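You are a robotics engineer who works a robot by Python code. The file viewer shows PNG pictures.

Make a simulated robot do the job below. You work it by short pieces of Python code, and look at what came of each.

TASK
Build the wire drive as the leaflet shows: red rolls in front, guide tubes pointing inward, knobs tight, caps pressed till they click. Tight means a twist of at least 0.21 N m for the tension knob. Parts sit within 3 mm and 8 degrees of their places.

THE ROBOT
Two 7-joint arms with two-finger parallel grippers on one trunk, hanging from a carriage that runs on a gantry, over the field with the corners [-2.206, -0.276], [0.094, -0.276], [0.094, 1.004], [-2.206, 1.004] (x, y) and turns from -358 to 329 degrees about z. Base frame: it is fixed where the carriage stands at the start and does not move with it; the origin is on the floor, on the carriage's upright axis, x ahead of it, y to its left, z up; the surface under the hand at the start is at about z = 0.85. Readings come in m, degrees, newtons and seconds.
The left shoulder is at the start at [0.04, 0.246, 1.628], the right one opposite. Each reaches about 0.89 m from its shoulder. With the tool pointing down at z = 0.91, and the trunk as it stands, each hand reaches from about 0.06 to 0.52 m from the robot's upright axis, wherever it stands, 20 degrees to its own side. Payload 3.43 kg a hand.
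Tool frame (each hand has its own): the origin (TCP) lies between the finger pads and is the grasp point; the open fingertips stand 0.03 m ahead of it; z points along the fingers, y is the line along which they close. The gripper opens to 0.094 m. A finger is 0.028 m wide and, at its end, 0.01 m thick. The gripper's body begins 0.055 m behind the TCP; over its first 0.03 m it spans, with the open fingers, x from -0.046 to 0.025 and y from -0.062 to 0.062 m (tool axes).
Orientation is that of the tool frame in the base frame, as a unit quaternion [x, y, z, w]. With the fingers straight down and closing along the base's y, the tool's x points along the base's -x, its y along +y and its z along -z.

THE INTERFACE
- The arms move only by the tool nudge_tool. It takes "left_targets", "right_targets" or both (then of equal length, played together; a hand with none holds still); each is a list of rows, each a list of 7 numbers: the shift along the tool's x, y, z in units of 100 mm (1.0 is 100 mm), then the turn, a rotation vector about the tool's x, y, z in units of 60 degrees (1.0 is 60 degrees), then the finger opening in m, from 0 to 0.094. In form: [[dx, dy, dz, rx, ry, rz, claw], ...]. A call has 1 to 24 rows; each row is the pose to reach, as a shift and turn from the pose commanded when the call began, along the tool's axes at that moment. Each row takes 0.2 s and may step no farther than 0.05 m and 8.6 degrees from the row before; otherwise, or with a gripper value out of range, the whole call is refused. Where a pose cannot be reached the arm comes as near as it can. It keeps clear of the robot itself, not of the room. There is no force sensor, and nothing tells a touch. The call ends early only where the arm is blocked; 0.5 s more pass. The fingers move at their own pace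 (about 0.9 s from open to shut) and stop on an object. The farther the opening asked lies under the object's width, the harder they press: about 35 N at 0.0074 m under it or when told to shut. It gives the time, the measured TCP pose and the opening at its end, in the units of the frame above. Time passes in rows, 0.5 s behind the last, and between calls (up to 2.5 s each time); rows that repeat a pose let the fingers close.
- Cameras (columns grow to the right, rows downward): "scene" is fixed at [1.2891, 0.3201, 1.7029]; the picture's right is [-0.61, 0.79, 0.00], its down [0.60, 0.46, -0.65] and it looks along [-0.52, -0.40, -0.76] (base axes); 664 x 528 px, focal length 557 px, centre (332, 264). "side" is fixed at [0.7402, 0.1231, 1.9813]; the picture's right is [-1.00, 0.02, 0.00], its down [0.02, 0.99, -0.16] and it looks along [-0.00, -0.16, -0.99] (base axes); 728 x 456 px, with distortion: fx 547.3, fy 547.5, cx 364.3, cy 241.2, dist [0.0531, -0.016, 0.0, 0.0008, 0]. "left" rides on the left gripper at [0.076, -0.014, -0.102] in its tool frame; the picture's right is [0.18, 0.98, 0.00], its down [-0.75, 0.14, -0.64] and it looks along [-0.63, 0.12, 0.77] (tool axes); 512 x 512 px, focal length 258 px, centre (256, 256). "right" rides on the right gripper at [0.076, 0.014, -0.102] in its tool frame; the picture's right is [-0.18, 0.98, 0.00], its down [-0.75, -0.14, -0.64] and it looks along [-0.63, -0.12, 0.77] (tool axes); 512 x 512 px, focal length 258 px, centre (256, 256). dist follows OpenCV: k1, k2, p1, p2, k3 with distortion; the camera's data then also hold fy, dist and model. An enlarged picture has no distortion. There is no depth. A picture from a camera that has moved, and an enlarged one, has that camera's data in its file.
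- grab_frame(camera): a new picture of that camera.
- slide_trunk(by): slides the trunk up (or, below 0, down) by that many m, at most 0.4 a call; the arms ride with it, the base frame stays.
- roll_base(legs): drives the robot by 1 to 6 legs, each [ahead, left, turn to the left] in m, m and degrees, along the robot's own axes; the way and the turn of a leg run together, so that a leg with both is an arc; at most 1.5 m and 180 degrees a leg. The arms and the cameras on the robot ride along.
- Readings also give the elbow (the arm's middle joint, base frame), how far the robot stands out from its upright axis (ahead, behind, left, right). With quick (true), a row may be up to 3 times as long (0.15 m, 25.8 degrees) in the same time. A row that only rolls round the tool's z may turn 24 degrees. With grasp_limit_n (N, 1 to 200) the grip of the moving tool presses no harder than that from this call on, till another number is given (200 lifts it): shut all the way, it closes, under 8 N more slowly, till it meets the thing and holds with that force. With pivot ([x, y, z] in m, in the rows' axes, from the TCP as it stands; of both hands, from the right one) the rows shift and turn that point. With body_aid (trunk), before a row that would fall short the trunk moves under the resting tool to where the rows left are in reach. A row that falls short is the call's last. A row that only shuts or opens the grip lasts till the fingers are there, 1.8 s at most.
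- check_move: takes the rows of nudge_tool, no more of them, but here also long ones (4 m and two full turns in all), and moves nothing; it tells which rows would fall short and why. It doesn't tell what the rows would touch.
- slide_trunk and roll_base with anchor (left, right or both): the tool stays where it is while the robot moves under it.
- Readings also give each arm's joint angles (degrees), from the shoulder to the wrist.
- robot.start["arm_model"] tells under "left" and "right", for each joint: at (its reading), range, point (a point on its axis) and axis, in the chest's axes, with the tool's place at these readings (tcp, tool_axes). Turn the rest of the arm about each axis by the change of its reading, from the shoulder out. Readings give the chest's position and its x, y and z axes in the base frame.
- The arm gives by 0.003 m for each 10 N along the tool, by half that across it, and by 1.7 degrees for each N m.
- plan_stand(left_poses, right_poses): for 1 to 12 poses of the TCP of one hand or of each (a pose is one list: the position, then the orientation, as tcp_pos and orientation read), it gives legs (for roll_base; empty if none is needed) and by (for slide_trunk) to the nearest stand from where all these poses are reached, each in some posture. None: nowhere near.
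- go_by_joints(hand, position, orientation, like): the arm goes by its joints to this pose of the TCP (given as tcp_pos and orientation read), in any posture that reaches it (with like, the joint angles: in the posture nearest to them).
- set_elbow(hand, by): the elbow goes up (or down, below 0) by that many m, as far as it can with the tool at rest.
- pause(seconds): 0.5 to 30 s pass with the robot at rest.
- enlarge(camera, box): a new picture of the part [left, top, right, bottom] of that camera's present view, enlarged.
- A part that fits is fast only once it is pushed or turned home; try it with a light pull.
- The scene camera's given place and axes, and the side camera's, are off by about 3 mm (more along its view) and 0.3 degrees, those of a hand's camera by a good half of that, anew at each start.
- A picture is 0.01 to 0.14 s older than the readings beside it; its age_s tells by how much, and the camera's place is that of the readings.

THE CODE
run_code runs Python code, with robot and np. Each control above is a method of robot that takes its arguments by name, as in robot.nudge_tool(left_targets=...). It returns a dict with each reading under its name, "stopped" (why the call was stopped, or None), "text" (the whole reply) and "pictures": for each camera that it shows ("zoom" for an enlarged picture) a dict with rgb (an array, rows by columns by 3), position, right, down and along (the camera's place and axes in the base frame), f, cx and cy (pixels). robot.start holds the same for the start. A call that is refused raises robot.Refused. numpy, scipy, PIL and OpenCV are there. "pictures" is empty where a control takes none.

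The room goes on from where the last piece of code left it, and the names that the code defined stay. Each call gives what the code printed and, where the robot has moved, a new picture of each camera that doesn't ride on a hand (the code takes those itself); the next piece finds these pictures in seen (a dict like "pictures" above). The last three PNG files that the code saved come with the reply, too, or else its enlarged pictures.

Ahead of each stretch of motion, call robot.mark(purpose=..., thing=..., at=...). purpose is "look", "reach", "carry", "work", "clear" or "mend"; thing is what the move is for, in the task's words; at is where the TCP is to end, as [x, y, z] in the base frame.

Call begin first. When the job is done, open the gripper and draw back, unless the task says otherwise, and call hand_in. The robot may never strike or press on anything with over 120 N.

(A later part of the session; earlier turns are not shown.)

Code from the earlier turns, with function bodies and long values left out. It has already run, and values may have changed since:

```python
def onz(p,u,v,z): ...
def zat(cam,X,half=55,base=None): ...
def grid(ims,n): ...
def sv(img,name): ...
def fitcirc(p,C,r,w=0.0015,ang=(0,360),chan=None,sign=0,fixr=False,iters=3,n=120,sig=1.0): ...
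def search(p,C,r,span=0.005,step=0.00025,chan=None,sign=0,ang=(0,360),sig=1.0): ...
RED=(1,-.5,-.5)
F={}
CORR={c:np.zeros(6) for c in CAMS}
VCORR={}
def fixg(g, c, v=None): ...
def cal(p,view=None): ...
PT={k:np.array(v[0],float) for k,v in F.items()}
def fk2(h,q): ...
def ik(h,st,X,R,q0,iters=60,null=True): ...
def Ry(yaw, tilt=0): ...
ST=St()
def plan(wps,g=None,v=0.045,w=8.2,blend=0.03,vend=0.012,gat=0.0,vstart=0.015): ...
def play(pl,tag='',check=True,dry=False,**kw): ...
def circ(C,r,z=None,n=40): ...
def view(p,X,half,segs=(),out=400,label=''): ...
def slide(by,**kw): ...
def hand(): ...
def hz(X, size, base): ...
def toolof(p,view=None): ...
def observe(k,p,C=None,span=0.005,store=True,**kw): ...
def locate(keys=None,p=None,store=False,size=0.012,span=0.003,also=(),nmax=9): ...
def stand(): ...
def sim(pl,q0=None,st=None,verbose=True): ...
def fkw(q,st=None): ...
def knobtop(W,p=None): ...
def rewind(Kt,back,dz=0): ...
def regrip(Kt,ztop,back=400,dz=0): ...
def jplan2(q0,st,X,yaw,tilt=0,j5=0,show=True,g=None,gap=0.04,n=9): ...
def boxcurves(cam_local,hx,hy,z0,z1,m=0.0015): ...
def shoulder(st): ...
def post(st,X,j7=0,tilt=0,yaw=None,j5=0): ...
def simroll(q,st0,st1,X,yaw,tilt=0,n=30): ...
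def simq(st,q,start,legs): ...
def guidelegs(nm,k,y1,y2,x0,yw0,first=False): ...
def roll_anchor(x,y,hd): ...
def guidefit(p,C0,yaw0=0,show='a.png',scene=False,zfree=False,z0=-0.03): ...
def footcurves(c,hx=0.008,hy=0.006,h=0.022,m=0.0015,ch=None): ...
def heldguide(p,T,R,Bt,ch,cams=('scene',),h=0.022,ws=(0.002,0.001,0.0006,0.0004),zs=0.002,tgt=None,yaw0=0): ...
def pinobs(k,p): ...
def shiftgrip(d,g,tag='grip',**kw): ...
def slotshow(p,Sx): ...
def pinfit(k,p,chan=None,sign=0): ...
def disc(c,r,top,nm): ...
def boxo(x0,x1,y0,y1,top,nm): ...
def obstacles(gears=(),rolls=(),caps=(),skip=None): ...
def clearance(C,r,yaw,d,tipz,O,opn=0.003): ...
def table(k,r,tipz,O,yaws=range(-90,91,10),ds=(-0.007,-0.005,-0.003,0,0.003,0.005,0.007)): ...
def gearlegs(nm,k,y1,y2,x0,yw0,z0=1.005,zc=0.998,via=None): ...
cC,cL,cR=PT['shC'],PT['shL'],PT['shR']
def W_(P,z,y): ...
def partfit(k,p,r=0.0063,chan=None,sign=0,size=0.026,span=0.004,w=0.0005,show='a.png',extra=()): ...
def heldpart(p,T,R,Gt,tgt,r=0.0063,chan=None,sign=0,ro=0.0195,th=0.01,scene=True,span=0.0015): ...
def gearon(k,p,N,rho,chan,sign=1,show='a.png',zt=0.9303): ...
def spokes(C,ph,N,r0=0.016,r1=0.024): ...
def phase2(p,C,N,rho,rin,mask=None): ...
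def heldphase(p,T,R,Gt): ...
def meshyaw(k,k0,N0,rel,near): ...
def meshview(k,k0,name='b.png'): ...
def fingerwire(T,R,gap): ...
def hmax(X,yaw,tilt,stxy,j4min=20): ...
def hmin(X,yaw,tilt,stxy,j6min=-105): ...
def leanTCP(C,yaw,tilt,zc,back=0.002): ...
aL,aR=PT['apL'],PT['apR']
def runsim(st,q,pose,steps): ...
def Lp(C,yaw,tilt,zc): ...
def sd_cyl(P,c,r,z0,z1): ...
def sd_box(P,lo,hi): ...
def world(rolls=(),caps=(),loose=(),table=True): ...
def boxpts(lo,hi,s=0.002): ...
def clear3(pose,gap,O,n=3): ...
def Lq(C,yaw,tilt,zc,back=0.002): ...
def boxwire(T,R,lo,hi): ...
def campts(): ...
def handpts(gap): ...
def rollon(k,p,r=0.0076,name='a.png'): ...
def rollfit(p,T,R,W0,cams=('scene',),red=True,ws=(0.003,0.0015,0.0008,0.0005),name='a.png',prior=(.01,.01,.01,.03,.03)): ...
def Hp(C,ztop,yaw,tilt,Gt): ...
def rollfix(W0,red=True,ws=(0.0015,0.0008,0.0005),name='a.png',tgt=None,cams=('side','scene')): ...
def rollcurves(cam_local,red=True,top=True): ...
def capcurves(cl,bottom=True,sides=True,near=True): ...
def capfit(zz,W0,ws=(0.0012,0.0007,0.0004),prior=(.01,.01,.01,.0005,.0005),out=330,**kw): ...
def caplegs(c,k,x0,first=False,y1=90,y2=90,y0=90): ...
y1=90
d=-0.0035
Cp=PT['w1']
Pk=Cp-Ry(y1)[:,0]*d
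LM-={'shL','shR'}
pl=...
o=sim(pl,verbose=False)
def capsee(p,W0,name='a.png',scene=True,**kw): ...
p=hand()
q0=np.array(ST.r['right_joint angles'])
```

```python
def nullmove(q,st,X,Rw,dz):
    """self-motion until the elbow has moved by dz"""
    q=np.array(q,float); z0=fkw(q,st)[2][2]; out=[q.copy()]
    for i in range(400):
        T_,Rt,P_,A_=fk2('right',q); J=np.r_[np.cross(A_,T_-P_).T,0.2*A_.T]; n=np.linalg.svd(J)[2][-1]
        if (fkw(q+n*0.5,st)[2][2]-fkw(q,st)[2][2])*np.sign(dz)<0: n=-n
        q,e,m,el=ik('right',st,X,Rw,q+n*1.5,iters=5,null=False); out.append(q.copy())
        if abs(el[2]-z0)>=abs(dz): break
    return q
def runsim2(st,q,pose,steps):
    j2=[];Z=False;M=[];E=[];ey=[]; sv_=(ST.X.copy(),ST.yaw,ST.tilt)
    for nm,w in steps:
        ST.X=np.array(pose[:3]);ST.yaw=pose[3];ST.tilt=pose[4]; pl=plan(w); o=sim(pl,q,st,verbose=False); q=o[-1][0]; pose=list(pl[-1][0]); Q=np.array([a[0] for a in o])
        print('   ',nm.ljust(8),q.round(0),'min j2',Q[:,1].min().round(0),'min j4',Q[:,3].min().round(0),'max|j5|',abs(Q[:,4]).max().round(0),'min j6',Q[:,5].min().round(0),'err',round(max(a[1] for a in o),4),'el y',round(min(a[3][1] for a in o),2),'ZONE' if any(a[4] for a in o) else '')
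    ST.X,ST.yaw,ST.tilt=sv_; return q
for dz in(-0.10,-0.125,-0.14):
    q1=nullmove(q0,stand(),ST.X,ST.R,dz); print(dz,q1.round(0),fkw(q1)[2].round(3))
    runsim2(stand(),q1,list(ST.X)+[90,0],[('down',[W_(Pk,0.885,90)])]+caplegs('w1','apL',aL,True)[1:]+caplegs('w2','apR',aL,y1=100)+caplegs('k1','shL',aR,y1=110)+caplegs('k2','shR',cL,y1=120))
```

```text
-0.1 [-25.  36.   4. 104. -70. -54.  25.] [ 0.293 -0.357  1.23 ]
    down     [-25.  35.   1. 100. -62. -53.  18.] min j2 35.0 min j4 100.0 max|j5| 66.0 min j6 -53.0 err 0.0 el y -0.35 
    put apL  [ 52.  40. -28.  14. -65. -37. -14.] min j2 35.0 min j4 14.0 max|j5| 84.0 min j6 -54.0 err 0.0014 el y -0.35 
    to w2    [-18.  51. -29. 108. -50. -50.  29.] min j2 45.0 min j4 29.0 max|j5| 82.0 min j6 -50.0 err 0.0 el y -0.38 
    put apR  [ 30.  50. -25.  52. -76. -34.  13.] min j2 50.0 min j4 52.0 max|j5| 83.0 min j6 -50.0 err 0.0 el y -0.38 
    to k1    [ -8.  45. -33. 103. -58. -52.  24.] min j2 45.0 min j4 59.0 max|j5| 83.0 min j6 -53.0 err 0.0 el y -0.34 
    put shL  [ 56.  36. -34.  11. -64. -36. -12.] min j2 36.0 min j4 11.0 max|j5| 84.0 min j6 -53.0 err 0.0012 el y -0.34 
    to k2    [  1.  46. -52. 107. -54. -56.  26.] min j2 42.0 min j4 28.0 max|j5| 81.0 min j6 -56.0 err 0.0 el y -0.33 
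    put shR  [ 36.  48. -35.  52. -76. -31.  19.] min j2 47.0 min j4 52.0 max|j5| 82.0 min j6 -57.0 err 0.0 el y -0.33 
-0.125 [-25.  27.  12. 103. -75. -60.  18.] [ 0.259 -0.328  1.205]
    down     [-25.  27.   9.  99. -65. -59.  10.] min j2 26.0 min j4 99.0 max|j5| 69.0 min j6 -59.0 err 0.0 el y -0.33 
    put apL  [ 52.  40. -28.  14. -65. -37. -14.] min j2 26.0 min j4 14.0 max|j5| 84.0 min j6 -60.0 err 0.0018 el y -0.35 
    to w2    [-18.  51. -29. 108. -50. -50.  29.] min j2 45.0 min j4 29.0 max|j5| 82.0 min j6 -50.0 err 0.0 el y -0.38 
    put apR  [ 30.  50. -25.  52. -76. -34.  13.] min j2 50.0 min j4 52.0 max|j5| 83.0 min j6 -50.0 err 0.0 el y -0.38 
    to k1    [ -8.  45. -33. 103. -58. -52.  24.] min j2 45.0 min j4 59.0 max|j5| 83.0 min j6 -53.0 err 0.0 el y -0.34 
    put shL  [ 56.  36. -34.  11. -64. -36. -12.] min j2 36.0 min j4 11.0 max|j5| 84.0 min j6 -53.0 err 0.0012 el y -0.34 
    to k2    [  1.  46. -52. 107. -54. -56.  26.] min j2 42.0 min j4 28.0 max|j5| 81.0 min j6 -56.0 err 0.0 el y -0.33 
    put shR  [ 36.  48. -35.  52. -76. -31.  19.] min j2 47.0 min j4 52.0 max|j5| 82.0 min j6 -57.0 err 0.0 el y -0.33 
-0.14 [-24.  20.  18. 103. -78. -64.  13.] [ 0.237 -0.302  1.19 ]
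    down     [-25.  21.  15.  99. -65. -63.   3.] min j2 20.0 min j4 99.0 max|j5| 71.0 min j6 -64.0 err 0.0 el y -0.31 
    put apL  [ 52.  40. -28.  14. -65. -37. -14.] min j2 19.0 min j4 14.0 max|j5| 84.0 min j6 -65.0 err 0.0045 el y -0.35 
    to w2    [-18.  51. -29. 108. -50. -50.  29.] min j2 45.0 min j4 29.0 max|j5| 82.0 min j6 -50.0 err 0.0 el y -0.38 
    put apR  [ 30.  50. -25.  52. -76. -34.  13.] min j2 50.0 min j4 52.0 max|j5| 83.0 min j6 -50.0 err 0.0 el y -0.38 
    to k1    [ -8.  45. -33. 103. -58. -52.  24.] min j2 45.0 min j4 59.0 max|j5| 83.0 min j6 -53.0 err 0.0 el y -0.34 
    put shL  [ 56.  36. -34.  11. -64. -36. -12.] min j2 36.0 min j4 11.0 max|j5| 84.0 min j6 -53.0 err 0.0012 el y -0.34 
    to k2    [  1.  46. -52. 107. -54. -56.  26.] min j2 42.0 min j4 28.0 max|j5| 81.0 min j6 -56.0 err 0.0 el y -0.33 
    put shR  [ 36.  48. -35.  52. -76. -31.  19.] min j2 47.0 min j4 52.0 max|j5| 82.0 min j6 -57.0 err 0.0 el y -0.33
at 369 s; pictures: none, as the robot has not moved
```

```python
def runsim2(st,q,pose,steps):
    st=list(st); pose=list(pose); sv_=(ST.X.copy(),ST.yaw,ST.tilt)
    for nm,w in steps:
        if nm=='slide': st[3]+=w; pose[2]+=w; continue
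        ST.X=np.array(pose[:3]);ST.yaw=pose[3];ST.tilt=pose[4]; pl=plan(w); o=sim(pl,q,st,verbose=False); q=o[-1][0]; pose=list(pl[-1][0]); Q=np.array([a[0] for a in o])
        print('   ',nm.ljust(8),q.round(0),'chest',round(st[3],3),'min j2',Q[:,1].min().round(0),'min j4',Q[:,3].min().round(0),'max|j5|',abs(Q[:,4]).max().round(0),'min j6',Q[:,5].min().round(0),'step',abs(np.diff(Q,axis=0)).max().round(0) if len(Q)>1 else 0,'err',round(max(a[1] for a in o),4),'el',o[-1][3].round(2),'el y',round(min(a[3][1] for a in o),2),'ZONE' if any(a[4] for a in o) else '')
    ST.X,ST.yaw,ST.tilt=sv_; return q
def cl2(c,k,x0,y1=90,sl=True):
    a,b=caplegs(c,k,x0,y1=y1); a=(a[0],a[1][:-2]+[W_(PT[c],0.913,y1)])
    return [a,('slide',-0.028) if sl else ('down',[W_(PT[c],0.885,y1)]),b]
for sl in((1,0,0),(1,1,0)):
    print(sl)
    runsim2(stand(),q0,list(ST.X)+[90,0],[('slide',-0.028)]+caplegs('w1','apR',aL,True)[1:]+cl2('w2','apL',aR,90,sl[0])+cl2('k1','shL',aL,90,sl[1])+cl2('k2','shR',cL,90,sl[2]))
```

```text
(1, 0, 0)
    put apR  [ 36.  56. -39.  59. -77. -24.  23.] chest 1.462 min j2 56.0 min j4 59.0 max|j5| 81.0 min j6 -35.0 step 11.0 err 0.0 el [ 0.52 -0.28  1.31] el y -0.39 
    to w2    [ -6.  63. -43. 118. -57. -46.  59.] chest 1.462 min j2 59.0 min j4 65.0 max|j5| 80.0 min j6 -46.0 step 12.0 err 0.0 el [ 0.42 -0.38  1.29] el y -0.38 
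    put apL  [ 54.  48. -46.  32. -77. -25.   8.] chest 1.434 min j2 48.0 min j4 32.0 max|j5| 84.0 min j6 -45.0 step 15.0 err 0.0024 el [ 0.56 -0.21  1.31] el y -0.38 
    to k1    [  8.  57. -46. 118. -73. -46.  73.] chest 1.434 min j2 52.0 min j4 41.0 max|j5| 84.0 min j6 -46.0 step 18.0 err 0.001 el [ 0.45 -0.34  1.24] el y -0.35 
    down     [  6.  56. -48. 114. -67. -47.  66.] chest 1.434 min j2 56.0 min j4 114.0 max|j5| 70.0 min j6 -47.0 step 3.0 err 0.0 el [ 0.44 -0.33  1.23] el y -0.34 
    put shL  [ 58.  45. -53.  31. -77. -22.  12.] chest 1.434 min j2 45.0 min j4 31.0 max|j5| 84.0 min j6 -46.0 step 16.0 err 0.0024 el [ 0.56 -0.19  1.31] el y -0.34 
    to k2    [ 15.  52. -60. 122. -77. -52.  87.] chest 1.434 min j2 49.0 min j4 41.0 max|j5| 84.0 min j6 -52.0 step 18.0 err 0.0013 el [ 0.45 -0.3   1.21] el y -0.33 
    down     [ 12.  51. -61. 117. -68. -53.  78.] chest 1.434 min j2 51.0 min j4 117.0 max|j5| 72.0 min j6 -53.0 step 4.0 err 0.0 el [ 0.44 -0.31  1.21] el y -0.31 
    put shR  [ 44.  56. -48.  63. -80. -22.  32.] chest 1.434 min j2 52.0 min j4 63.0 max|j5| 84.0 min j6 -53.0 step 11.0 err 0.0008 el [ 0.53 -0.27  1.3 ] el y -0.33 
(1, 1, 0)
    put apR  [ 36.  56. -39.  59. -77. -24.  23.] chest 1.462 min j2 56.0 min j4 59.0 max|j5| 81.0 min j6 -35.0 step 11.0 err 0.0 el [ 0.52 -0.28  1.31] el y -0.39 
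    to w2    [ -6.  63. -43. 118. -57. -46.  59.] chest 1.462 min j2 59.0 min j4 65.0 max|j5| 80.0 min j6 -46.0 step 12.0 err 0.0 el [ 0.42 -0.38  1.29] el y -0.38 
    put apL  [ 54.  48. -46.  32. -77. -25.   8.] chest 1.434 min j2 48.0 min j4 32.0 max|j5| 84.0 min j6 -45.0 step 15.0 err 0.0024 el [ 0.56 -0.21  1.31] el y -0.38 
    to k1    [  8.  57. -46. 118. -73. -46.  73.] chest 1.434 min j2 52.0 min j4 41.0 max|j5| 84.0 min j6 -46.0 step 18.0 err 0.001 el [ 0.45 -0.34  1.24] el y -0.35 
    put shL  [ 62.  49. -61.  39. -79. -16.  20.] chest 1.406 min j2 49.0 min j4 39.0 max|j5| 84.0 min j6 -44.0 step 15.0 err 0.0043 el [ 0.57 -0.2   1.3 ] el y -0.34 
    to k2    [ 28.  54. -73. 127. -79. -48.  98.] chest 1.406 min j2 52.0 min j4 47.0 max|j5| 84.0 min j6 -48.0 step 17.0 err 0.0018 el [ 0.49 -0.29  1.21] el y -0.33 
    down     [ 25.  54. -73. 122. -72. -50.  90.] chest 1.406 min j2 54.0 min j4 122.0 max|j5| 75.0 min j6 -50.0 step 4.0 err 0.0 el [ 0.48 -0.29  1.21] el y -0.29 
    put shR  [ 51.  60. -59.  68. -80. -15.  37.] chest 1.406 min j2 54.0 min j4 68.0 max|j5| 84.0 min j6 -48.0 step 10.0 err 0.0 el [ 0.54 -0.28  1.3 ] el y -0.33
at 369 s; pictures: none, as the robot has not moved
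```

```python
import inspect
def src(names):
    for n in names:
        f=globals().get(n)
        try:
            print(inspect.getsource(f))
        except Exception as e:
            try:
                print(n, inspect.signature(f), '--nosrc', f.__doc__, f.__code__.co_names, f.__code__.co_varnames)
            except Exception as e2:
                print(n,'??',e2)
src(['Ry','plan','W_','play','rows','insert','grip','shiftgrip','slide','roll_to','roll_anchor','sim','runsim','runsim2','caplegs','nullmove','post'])
```

```text
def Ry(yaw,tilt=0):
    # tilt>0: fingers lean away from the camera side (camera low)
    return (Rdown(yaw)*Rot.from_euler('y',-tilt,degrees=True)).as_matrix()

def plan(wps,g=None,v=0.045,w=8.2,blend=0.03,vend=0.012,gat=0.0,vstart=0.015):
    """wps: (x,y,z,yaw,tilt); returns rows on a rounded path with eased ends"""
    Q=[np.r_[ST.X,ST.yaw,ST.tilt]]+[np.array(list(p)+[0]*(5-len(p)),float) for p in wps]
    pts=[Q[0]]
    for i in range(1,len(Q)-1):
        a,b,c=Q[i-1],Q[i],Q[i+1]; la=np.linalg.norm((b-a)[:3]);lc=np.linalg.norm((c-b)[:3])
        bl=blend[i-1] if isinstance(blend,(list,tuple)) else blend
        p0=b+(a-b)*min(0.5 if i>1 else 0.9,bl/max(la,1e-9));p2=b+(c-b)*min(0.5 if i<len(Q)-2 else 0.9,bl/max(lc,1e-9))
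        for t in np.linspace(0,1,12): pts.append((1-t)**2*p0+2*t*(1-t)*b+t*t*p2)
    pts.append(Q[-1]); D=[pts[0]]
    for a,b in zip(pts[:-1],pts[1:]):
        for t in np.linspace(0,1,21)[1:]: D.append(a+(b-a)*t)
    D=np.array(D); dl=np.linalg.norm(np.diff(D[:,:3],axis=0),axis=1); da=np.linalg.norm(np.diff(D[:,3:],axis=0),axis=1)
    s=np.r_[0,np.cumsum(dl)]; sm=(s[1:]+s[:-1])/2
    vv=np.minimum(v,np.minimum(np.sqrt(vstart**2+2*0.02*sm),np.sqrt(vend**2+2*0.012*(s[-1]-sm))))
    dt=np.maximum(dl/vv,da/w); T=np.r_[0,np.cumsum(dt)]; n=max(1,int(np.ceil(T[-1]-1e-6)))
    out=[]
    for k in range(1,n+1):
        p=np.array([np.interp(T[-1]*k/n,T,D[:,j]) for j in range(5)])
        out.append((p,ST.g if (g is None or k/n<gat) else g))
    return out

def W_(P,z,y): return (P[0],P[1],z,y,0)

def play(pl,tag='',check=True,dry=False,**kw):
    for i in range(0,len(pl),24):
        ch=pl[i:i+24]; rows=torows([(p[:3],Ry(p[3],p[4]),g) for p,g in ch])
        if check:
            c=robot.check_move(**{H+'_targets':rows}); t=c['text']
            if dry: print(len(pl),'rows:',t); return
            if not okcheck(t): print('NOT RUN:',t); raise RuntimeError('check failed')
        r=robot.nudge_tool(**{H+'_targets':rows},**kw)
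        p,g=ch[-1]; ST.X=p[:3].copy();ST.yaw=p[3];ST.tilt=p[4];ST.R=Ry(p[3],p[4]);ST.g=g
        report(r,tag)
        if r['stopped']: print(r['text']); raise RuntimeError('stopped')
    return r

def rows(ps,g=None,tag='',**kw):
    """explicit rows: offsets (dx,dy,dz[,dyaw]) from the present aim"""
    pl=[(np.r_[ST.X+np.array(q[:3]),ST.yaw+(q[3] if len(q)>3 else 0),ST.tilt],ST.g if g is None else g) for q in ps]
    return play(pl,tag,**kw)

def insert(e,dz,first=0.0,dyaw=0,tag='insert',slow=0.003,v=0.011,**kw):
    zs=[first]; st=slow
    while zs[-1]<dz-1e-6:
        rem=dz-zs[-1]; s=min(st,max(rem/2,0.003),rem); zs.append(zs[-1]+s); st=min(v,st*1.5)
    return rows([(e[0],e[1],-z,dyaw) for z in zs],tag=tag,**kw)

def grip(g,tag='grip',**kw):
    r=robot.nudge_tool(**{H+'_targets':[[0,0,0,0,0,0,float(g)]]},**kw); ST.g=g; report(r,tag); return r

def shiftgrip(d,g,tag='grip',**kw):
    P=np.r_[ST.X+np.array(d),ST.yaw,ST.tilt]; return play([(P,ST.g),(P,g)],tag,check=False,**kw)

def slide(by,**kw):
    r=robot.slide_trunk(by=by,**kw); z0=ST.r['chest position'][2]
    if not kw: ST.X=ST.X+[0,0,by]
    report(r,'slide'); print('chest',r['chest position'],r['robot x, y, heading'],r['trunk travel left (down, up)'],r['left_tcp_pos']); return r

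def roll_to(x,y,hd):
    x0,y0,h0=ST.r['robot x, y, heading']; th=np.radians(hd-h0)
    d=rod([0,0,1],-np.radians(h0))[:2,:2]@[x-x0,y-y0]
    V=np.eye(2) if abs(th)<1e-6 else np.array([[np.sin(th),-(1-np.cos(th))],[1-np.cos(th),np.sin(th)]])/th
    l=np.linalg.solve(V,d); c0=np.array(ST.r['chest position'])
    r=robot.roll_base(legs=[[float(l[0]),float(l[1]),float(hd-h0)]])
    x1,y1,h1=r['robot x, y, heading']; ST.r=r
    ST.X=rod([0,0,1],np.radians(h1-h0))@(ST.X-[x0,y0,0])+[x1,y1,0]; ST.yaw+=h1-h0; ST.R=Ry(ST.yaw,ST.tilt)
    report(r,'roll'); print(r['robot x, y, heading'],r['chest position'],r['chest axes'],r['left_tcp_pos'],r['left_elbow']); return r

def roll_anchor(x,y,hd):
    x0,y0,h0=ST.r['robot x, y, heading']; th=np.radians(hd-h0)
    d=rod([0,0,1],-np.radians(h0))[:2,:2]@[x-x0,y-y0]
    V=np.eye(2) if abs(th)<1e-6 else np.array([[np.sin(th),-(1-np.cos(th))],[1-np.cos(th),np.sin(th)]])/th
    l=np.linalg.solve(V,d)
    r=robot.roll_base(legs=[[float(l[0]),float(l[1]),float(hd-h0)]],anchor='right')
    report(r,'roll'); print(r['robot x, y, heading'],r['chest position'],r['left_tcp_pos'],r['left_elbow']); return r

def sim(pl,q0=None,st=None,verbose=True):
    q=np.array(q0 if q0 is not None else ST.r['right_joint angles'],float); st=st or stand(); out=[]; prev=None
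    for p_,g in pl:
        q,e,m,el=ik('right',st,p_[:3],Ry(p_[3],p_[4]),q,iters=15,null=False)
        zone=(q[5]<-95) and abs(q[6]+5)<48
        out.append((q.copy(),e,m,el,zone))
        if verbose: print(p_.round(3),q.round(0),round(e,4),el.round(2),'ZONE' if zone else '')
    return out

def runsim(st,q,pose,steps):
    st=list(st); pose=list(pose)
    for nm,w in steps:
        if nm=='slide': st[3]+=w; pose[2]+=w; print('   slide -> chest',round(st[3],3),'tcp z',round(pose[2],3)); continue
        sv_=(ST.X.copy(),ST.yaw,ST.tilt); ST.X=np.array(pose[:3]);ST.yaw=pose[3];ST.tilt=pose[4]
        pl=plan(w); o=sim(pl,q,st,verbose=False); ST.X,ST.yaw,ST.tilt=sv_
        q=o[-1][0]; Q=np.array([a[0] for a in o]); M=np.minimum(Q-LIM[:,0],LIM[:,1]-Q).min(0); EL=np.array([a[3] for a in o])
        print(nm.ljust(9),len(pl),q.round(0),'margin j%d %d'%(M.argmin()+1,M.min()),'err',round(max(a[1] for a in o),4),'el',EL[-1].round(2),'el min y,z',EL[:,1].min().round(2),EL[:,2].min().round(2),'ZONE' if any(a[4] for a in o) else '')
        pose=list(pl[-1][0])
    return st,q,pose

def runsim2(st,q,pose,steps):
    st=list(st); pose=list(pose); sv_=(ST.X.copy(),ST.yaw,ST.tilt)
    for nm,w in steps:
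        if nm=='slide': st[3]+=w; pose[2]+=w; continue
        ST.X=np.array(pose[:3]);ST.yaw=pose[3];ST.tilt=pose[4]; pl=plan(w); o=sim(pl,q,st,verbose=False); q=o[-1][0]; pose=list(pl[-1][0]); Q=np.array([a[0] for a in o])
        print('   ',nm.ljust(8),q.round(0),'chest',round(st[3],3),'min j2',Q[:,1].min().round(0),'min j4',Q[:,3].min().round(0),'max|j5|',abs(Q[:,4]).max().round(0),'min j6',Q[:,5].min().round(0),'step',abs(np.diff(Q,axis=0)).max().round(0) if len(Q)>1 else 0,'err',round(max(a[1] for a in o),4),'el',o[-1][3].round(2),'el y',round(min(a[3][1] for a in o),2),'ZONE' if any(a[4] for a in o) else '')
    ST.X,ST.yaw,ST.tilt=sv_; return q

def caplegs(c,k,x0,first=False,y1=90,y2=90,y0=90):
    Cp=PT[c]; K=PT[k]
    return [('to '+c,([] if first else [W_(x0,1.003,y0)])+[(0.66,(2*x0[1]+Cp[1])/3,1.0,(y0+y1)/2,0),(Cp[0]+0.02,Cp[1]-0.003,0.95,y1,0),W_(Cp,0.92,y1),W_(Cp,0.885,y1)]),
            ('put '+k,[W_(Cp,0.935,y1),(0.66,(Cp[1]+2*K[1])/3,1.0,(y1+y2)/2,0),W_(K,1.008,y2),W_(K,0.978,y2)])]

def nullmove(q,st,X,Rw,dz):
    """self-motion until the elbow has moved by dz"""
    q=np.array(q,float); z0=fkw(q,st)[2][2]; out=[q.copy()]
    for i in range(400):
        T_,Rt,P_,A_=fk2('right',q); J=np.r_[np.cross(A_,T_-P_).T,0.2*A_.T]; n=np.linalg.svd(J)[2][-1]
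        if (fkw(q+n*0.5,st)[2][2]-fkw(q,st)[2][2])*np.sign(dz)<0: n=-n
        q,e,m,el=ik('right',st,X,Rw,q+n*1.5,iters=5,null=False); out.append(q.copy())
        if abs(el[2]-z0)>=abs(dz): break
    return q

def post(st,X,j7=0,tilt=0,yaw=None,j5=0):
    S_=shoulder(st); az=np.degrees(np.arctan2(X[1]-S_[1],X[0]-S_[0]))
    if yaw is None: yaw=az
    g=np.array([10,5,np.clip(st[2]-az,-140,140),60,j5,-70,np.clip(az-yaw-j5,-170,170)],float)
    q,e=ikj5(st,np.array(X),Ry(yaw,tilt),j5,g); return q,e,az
at 369 s; pictures: none, as the robot has not moved
```

```python
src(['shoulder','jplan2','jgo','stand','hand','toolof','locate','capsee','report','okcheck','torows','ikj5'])
a=robot.grab_frame(camera='scene')['pictures']['scene']['rgb']; b=robot.grab_frame(camera='side')['pictures']['side']['rgb']; c=robot.grab_frame(camera='right')['pictures']['right']['rgb']
sv(a,'s1.png'); sv(b,'s2.png'); sv(c,'s3.png')
print({k:v for k,v in ST.r.items() if k not in('text','pictures')})
```

```text
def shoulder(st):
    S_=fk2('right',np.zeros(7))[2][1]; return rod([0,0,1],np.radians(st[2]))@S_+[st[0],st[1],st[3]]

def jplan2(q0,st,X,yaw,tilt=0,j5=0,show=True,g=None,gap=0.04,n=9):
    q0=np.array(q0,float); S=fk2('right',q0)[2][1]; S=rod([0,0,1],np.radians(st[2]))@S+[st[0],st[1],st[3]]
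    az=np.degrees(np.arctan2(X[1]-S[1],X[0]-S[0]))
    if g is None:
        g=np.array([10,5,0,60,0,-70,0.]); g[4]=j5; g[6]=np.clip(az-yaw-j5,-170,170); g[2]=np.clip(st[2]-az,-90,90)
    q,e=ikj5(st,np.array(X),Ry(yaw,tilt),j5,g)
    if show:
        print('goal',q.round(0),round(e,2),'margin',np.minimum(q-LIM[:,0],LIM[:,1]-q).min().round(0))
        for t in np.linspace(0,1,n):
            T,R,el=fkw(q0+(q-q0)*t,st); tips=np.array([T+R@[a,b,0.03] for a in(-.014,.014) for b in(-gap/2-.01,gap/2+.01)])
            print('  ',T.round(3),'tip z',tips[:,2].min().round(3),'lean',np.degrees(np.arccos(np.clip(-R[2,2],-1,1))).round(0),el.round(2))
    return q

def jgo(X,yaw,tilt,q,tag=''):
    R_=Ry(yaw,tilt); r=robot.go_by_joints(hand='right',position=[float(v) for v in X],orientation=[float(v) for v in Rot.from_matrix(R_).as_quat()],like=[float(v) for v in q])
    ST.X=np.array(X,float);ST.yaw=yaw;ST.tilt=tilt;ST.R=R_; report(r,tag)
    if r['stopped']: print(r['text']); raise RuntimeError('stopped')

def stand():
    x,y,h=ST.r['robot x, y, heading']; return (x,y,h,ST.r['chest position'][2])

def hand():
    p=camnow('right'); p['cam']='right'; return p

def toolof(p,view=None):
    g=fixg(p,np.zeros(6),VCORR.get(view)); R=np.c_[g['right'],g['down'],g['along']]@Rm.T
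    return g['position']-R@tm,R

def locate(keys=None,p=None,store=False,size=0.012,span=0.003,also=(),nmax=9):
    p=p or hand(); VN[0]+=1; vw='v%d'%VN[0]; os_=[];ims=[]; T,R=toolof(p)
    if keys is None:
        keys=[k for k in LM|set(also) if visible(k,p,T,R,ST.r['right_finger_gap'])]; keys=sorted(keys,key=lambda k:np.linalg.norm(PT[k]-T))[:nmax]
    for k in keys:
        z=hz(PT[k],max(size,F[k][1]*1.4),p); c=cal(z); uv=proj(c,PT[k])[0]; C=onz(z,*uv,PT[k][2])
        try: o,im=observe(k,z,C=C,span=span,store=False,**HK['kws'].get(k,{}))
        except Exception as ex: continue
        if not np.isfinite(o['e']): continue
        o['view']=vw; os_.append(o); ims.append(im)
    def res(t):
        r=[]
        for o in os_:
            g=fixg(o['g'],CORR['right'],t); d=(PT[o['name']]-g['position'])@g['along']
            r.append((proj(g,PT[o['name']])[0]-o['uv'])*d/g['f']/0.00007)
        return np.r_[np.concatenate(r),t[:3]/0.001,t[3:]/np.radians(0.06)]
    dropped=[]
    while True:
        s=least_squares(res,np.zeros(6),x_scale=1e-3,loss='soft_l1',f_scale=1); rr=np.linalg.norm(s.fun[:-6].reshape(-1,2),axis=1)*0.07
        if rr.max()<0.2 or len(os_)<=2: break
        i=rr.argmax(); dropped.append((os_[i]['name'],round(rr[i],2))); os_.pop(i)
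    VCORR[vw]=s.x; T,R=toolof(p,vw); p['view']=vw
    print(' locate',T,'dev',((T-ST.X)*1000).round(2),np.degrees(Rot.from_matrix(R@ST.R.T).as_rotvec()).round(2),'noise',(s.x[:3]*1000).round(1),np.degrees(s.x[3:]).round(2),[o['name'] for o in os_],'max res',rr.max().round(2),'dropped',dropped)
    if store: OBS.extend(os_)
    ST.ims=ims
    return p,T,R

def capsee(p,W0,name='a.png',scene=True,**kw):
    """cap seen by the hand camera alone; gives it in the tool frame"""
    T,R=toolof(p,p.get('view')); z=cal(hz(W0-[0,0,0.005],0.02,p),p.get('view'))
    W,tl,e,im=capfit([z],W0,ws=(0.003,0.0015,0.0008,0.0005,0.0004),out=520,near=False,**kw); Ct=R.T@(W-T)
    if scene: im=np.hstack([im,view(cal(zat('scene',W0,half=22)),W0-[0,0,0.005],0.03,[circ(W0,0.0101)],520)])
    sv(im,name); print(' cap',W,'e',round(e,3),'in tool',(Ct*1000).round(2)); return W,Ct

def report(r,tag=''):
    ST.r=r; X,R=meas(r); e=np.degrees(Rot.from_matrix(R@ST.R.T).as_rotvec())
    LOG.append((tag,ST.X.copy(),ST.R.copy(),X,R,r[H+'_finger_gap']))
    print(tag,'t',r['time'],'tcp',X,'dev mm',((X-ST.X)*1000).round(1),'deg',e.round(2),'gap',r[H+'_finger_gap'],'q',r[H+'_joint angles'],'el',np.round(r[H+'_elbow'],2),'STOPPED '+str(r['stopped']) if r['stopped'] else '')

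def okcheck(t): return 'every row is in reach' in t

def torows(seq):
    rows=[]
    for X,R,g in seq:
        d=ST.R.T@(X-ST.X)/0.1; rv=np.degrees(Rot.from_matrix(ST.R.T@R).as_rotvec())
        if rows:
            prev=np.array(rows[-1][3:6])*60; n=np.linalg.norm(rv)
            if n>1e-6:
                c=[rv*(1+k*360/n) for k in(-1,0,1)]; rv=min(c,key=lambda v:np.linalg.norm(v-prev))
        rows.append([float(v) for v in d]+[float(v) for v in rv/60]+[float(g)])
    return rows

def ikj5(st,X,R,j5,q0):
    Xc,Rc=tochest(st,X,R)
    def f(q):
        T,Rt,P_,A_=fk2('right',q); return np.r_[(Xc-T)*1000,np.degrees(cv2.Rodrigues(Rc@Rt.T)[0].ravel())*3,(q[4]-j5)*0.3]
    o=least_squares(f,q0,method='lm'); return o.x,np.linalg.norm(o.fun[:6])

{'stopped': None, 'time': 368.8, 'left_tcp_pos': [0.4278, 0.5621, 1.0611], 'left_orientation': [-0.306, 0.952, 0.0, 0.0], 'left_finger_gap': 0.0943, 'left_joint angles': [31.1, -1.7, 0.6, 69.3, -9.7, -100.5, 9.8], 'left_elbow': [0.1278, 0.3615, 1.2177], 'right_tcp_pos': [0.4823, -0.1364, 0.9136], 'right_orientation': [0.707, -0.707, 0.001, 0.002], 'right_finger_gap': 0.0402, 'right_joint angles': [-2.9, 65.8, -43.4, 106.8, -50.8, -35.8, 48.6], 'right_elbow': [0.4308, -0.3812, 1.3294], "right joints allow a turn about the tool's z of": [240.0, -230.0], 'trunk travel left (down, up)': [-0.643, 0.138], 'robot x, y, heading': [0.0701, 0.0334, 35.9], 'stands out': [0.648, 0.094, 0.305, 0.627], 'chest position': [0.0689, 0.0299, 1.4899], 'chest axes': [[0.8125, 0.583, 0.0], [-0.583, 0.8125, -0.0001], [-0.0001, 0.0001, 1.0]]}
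at 369 s; pictures: s1.png, s2.png, s3.png
```

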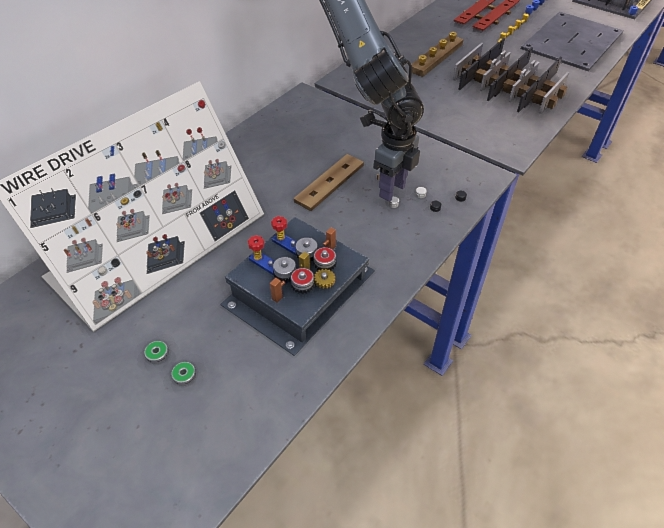

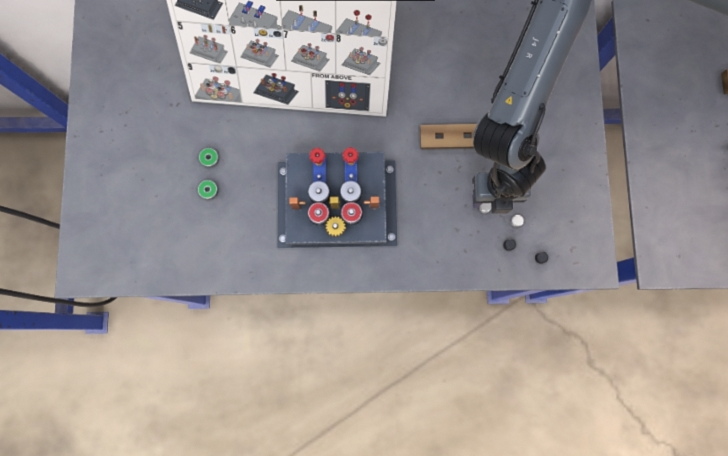

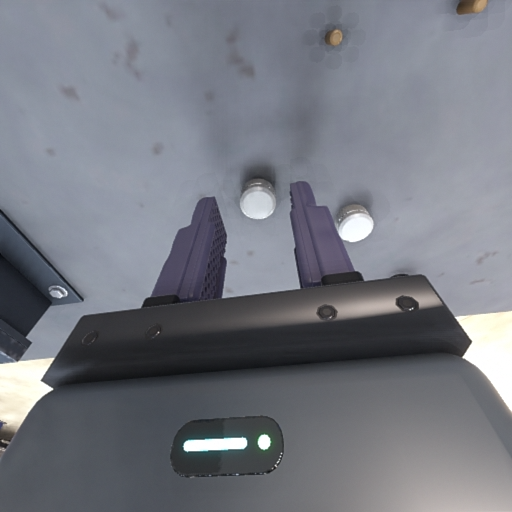

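```python
z1=robot.enlarge(camera='side',box=[185,55,305,130])['pictures']['zoom']['rgb']
z2=robot.enlarge(camera='side',box=[300,60,400,123])['pictures']['zoom']['rgb']
z3=robot.enlarge(camera='scene',box=[70,245,170,325])['pictures']['zoom']['rgb']
sv(z1,'s1.png'); sv(z2,'s2.png'); sv(z3,'s3.png')
```

```text
at 369 s; pictures: s1.png, s2.png, s3.png
```

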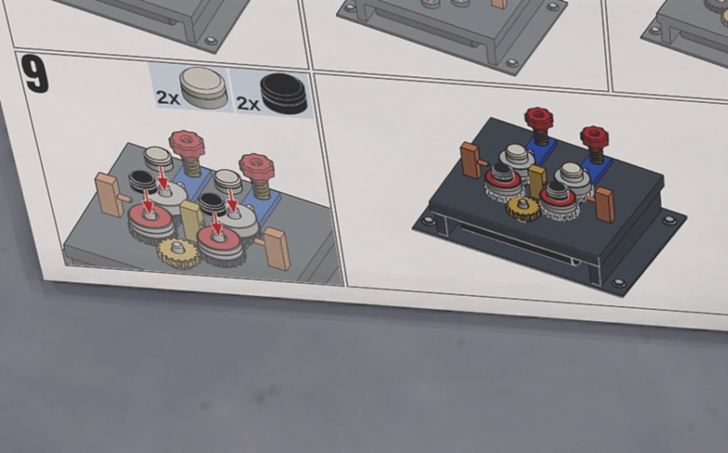

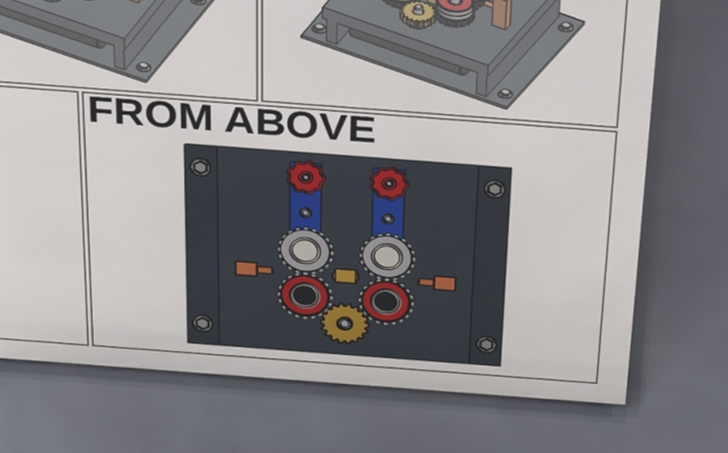

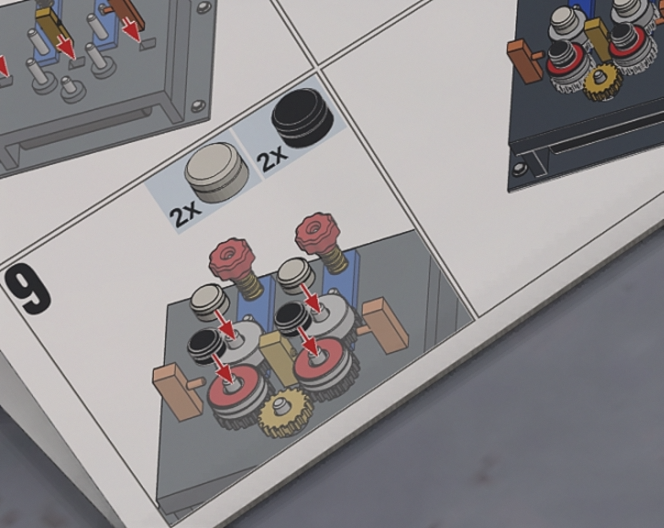

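```python
robot.mark(purpose='reach',thing='white cap',at=[0.4828,-0.1336,0.8845])
slide(-0.029)
p=hand(); T,R=toolof(p); print(T, (T-ST.X)*1000)
W,Ct=capsee(p,PT['w1'])
sv(p['rgb'],'b.png')
```

```text
slide t 369.8 tcp [ 0.4836 -0.1361  0.8843] dev mm [ 0.8 -2.5  1.3] deg [-0.24  0.08  0.  ] gap 0.0402 q [-2.4, 66.2, -44.1, 107.1, -50.6, -35.6, 49.0] el [ 0.43 -0.38  1.3 ] 
chest [0.071, 0.0302, 1.4613] [0.0701, 0.0334, 35.9] [-0.614, 0.167] [0.4292, 0.5613, 1.0325]
[ 0.484  -0.1361  0.885 ] [ 1.2065 -2.4988  2.0423]
 cap [ 0.4841 -0.1298  0.865 ] e 0.024 in tool [-6.39 -0.05 20.05]
at 370 s; pictures: scene, side, a.png, b.png
```

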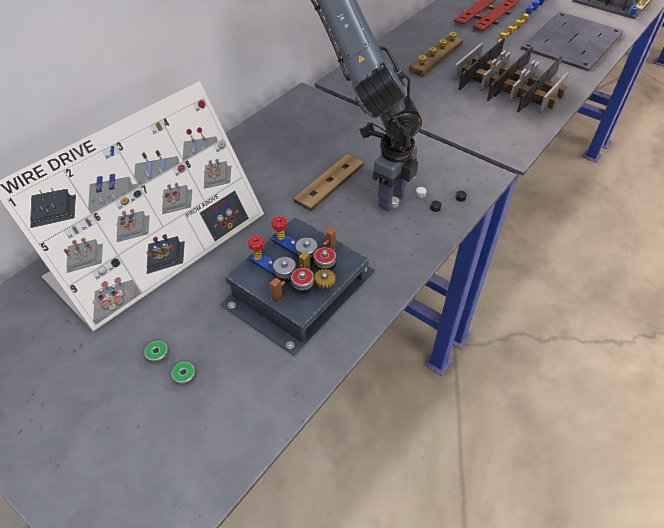

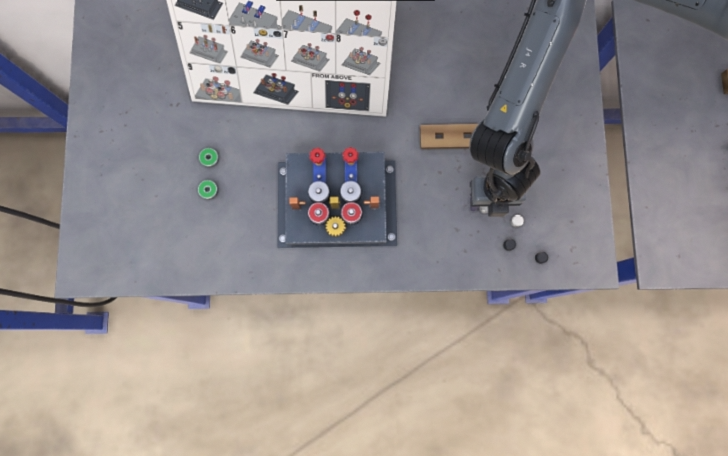

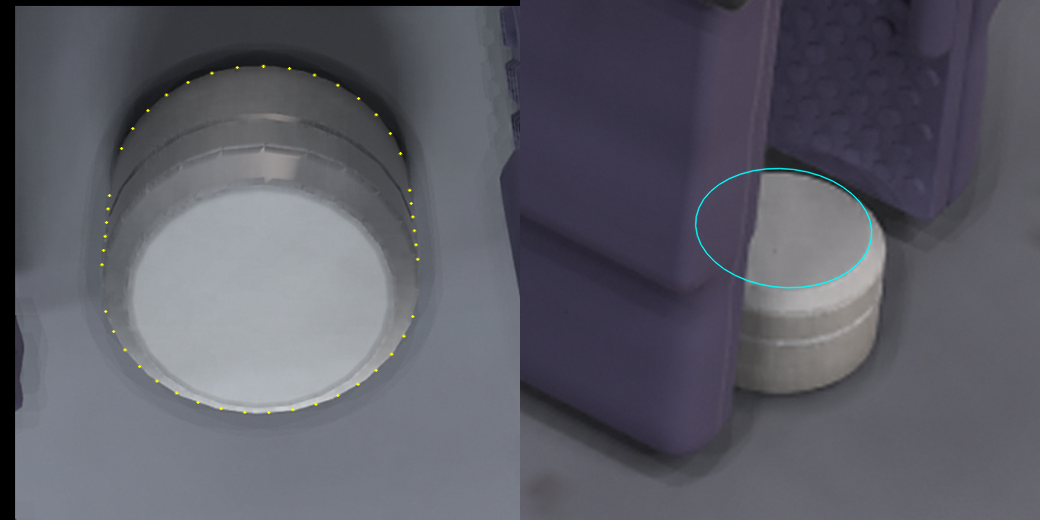

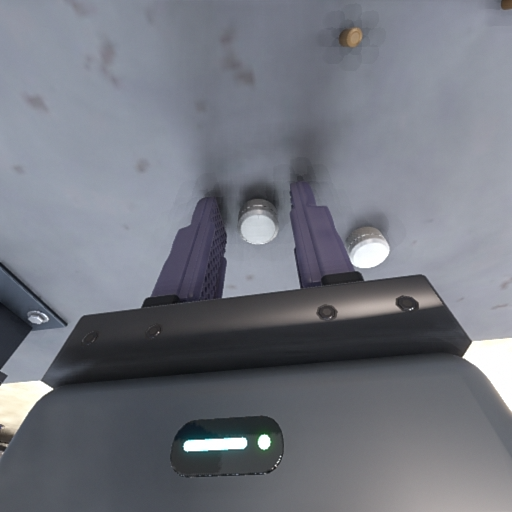

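```python
shiftgrip([0,0.0018,-0.0005],0.015,grasp_limit_n=200)
p=hand(); T,R=toolof(p); print(T, (T-ST.X)*1000)
W,Ct=capsee(p,T+R@np.array([-0.004,0,0.0195]),sides=False)
sv(p['rgb'],'b.png')
```

```text
grip t 370.7 tcp [ 0.4821 -0.1336  0.8834] dev mm [-0.7 -1.8  0.9] deg [-0.24  0.08  0.  ] gap 0.0227 q [-2.1, 65.7, -44.2, 106.8, -50.9, -35.8, 49.0] el [ 0.43 -0.38  1.3 ] 
[ 0.4827 -0.1337  0.884 ] [-0.1729 -1.8681  1.5204]
 cap [ 0.4827 -0.1298  0.8652] e 0.017 in tool [-3.92 -0.06 18.77]
at 371 s; pictures: scene, side, a.png, b.png
```

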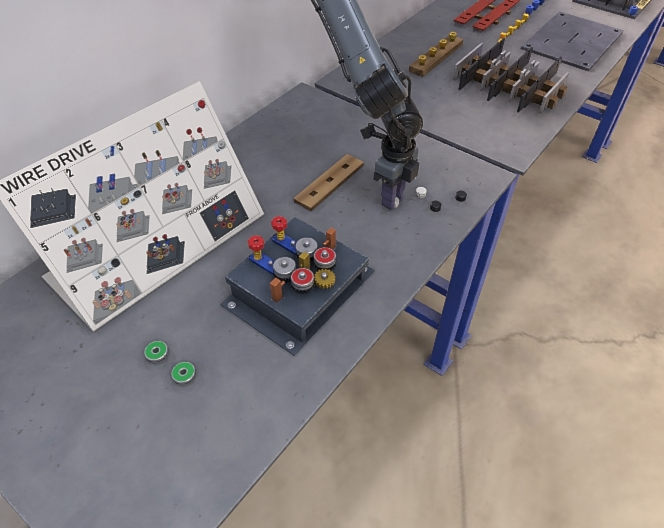

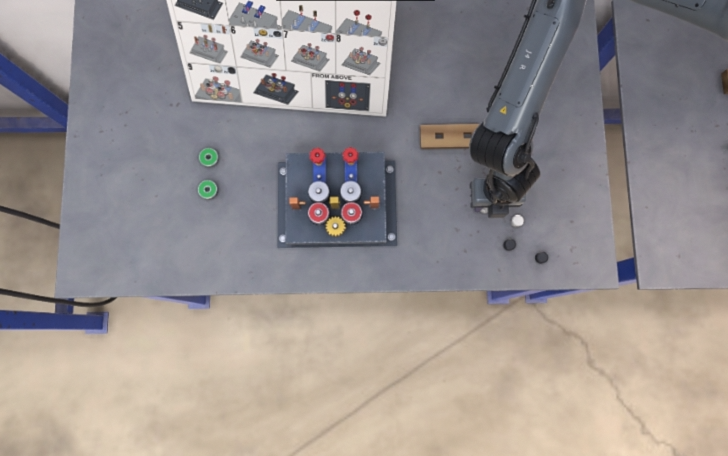

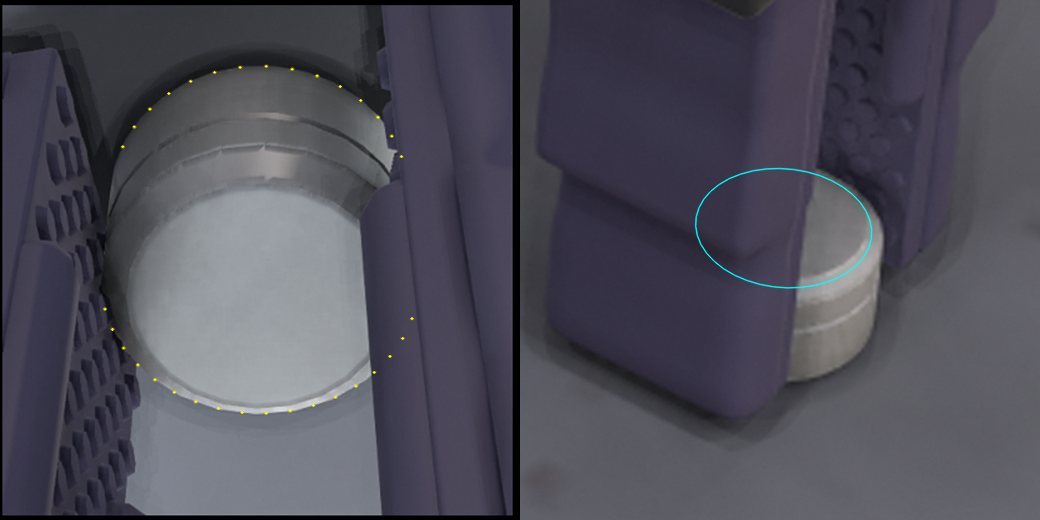

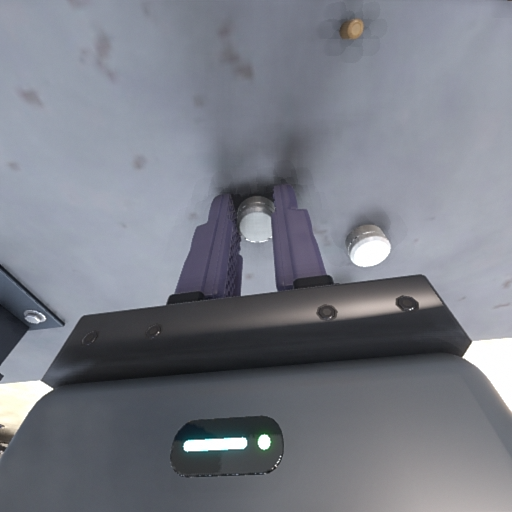

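```python
Gt=np.array([-0.00392,-0.00006,0.01877])
def tcpfor(k,z,yaw=90):
    o=Ry(yaw)@Gt; return (PT[k][0]-o[0],PT[k][1]-o[1],z,yaw,0)
K=tcpfor('apR',1.0)
wps=[(ST.X[0]+0.003,ST.X[1],0.925,90,0),(0.66,-0.146,1.008,90,0),(K[0]-0.008,K[1],1.012,90,0),K]
pl=plan(wps); o=sim(pl)
play(pl,dry=True)
O=world(rolls=('shL','shR','apL','apR'),loose=('w2','k1','k2'))
print(min([clear3(p_,0.024,O,1)[0] for p_,g in pl[2:]]))
print(clear3(np.array(tcpfor('apR',0.977)),0.03,O,5))
```

```text
[ 0.486 -0.132  0.907 90.     0.   ] [ -2.  69. -43. 111. -53. -35.  53.] 0.0 [ 0.44 -0.38  1.32] 
[ 0.513 -0.134  0.938 90.     0.   ] [  0.  72. -40. 112. -58. -31.  56.] 0.0 [ 0.45 -0.38  1.34] 
[ 0.553 -0.137  0.957 90.     0.   ] [  4.  73. -38. 109. -63. -27.  55.] 0.0 [ 0.46 -0.38  1.35] 
[ 0.593 -0.141  0.976 90.     0.   ] [  9.  73. -36. 104. -68. -23.  53.] 0.0 [ 0.47 -0.38  1.35] 
[ 0.634 -0.144  0.995 90.     0.   ] [ 14.  72. -35.  98. -73. -21.  49.] 0.0 [ 0.48 -0.37  1.35] 
[ 0.676 -0.147  1.008 90.     0.   ] [ 21.  69. -34.  90. -78. -20.  43.] 0.0 [ 0.49 -0.35  1.34] 
[ 0.717 -0.149  1.01  90.     0.   ] [ 28.  64. -35.  78. -80. -21.  36.] 0.0 [ 0.5  -0.33  1.33] 
[ 0.747 -0.15   1.009 90.     0.   ] [ 34.  61. -37.  69. -81. -22.  30.] 0.0 [ 0.51 -0.3   1.32] 
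[ 0.762 -0.15   1.    90.     0.   ] [ 36.  58. -38.  62. -80. -23.  25.] 0.0 [ 0.52 -0.29  1.32] 
9 rows: every row is in reach
(np.float64(12.7), 'finger', 'guideC')
[(np.float64(2.5), 'finger', 'rollapR'), (np.float64(4.2), 'finger', 'guideC'), (np.float64(9.9), 'finger', 'apR'), (np.float64(11.8), 'finger', 'nub'), (np.float64(11.8), 'finger', 'tubeR')]
at 371 s; pictures: scene, side
```

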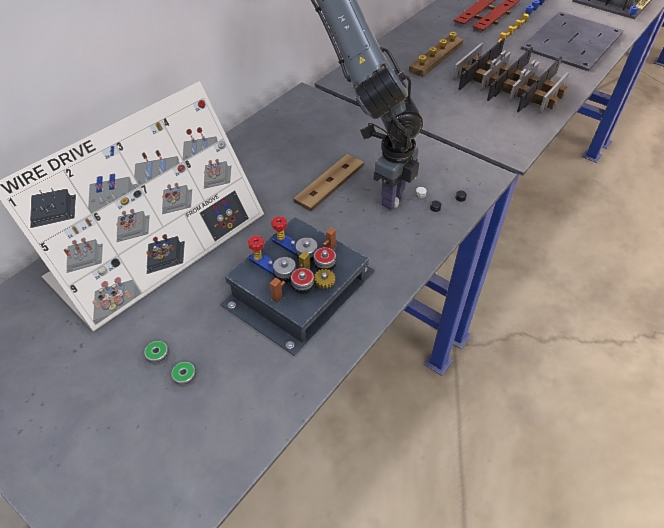

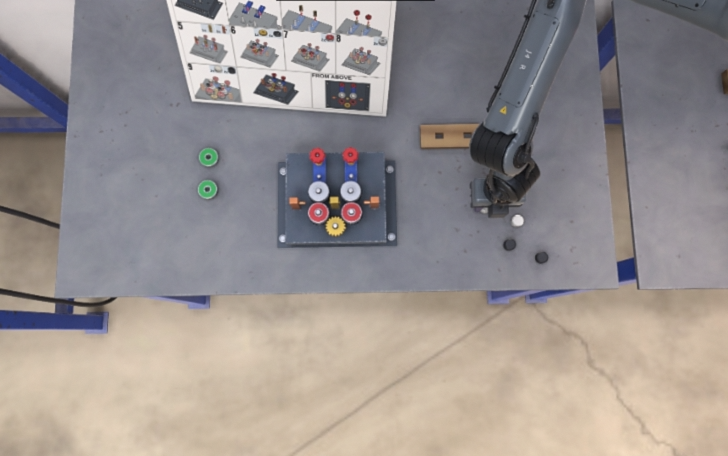

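```python
K=tcpfor('apR',1.003)
wps=[(ST.X[0]+0.003,ST.X[1],0.925,90,0),(0.66,-0.146,1.008,90,0),(K[0]-0.010,K[1],1.013,90,0),K]
robot.mark(purpose='carry',thing='white cap',at=[float(K[0]),float(K[1]),0.978])
play(plan(wps),'carry')
p,T,R=locate()
W,Ct=capsee(p,T+R@Gt,sides=False)
print('cap-pin',((W-PT['apR'])*1000).round(2), ((T+R@Gt-PT['apR'])*1000).round(2))
sv(p['rgb'],'b.png'); sv(grid(list(ST.ims),5),'c.png')
```

```text
carry t 373.1 tcp [ 0.7599 -0.151   1.0044] dev mm [-1.7 -0.6  1.4] deg [-0.24  0.08  0.16] gap 0.0223 q [44.3, 61.5, -53.2, 64.5, -76.6, -15.8, 29.9] el [ 0.52 -0.3   1.34] 
 locate [ 0.7602 -0.1519  1.0054] dev [-1.4  -1.48  2.39] [-0.07  0.06  0.05] noise [-0.8  0.  -0.7] [-0.03  0.01  0.06] ['knobR', 'pinR', 'apL', 'knobL', 'pinL'] max res 0.09 dropped []
 cap [ 0.7602 -0.1479  0.9866] e 0.016 in tool [-3.96 -0.04 18.8 ]
cap-pin [-1.44 -1.46 34.23] [-1.42 -1.5  34.26]
at 373 s; pictures: scene, side, a.png, b.png, c.png
```

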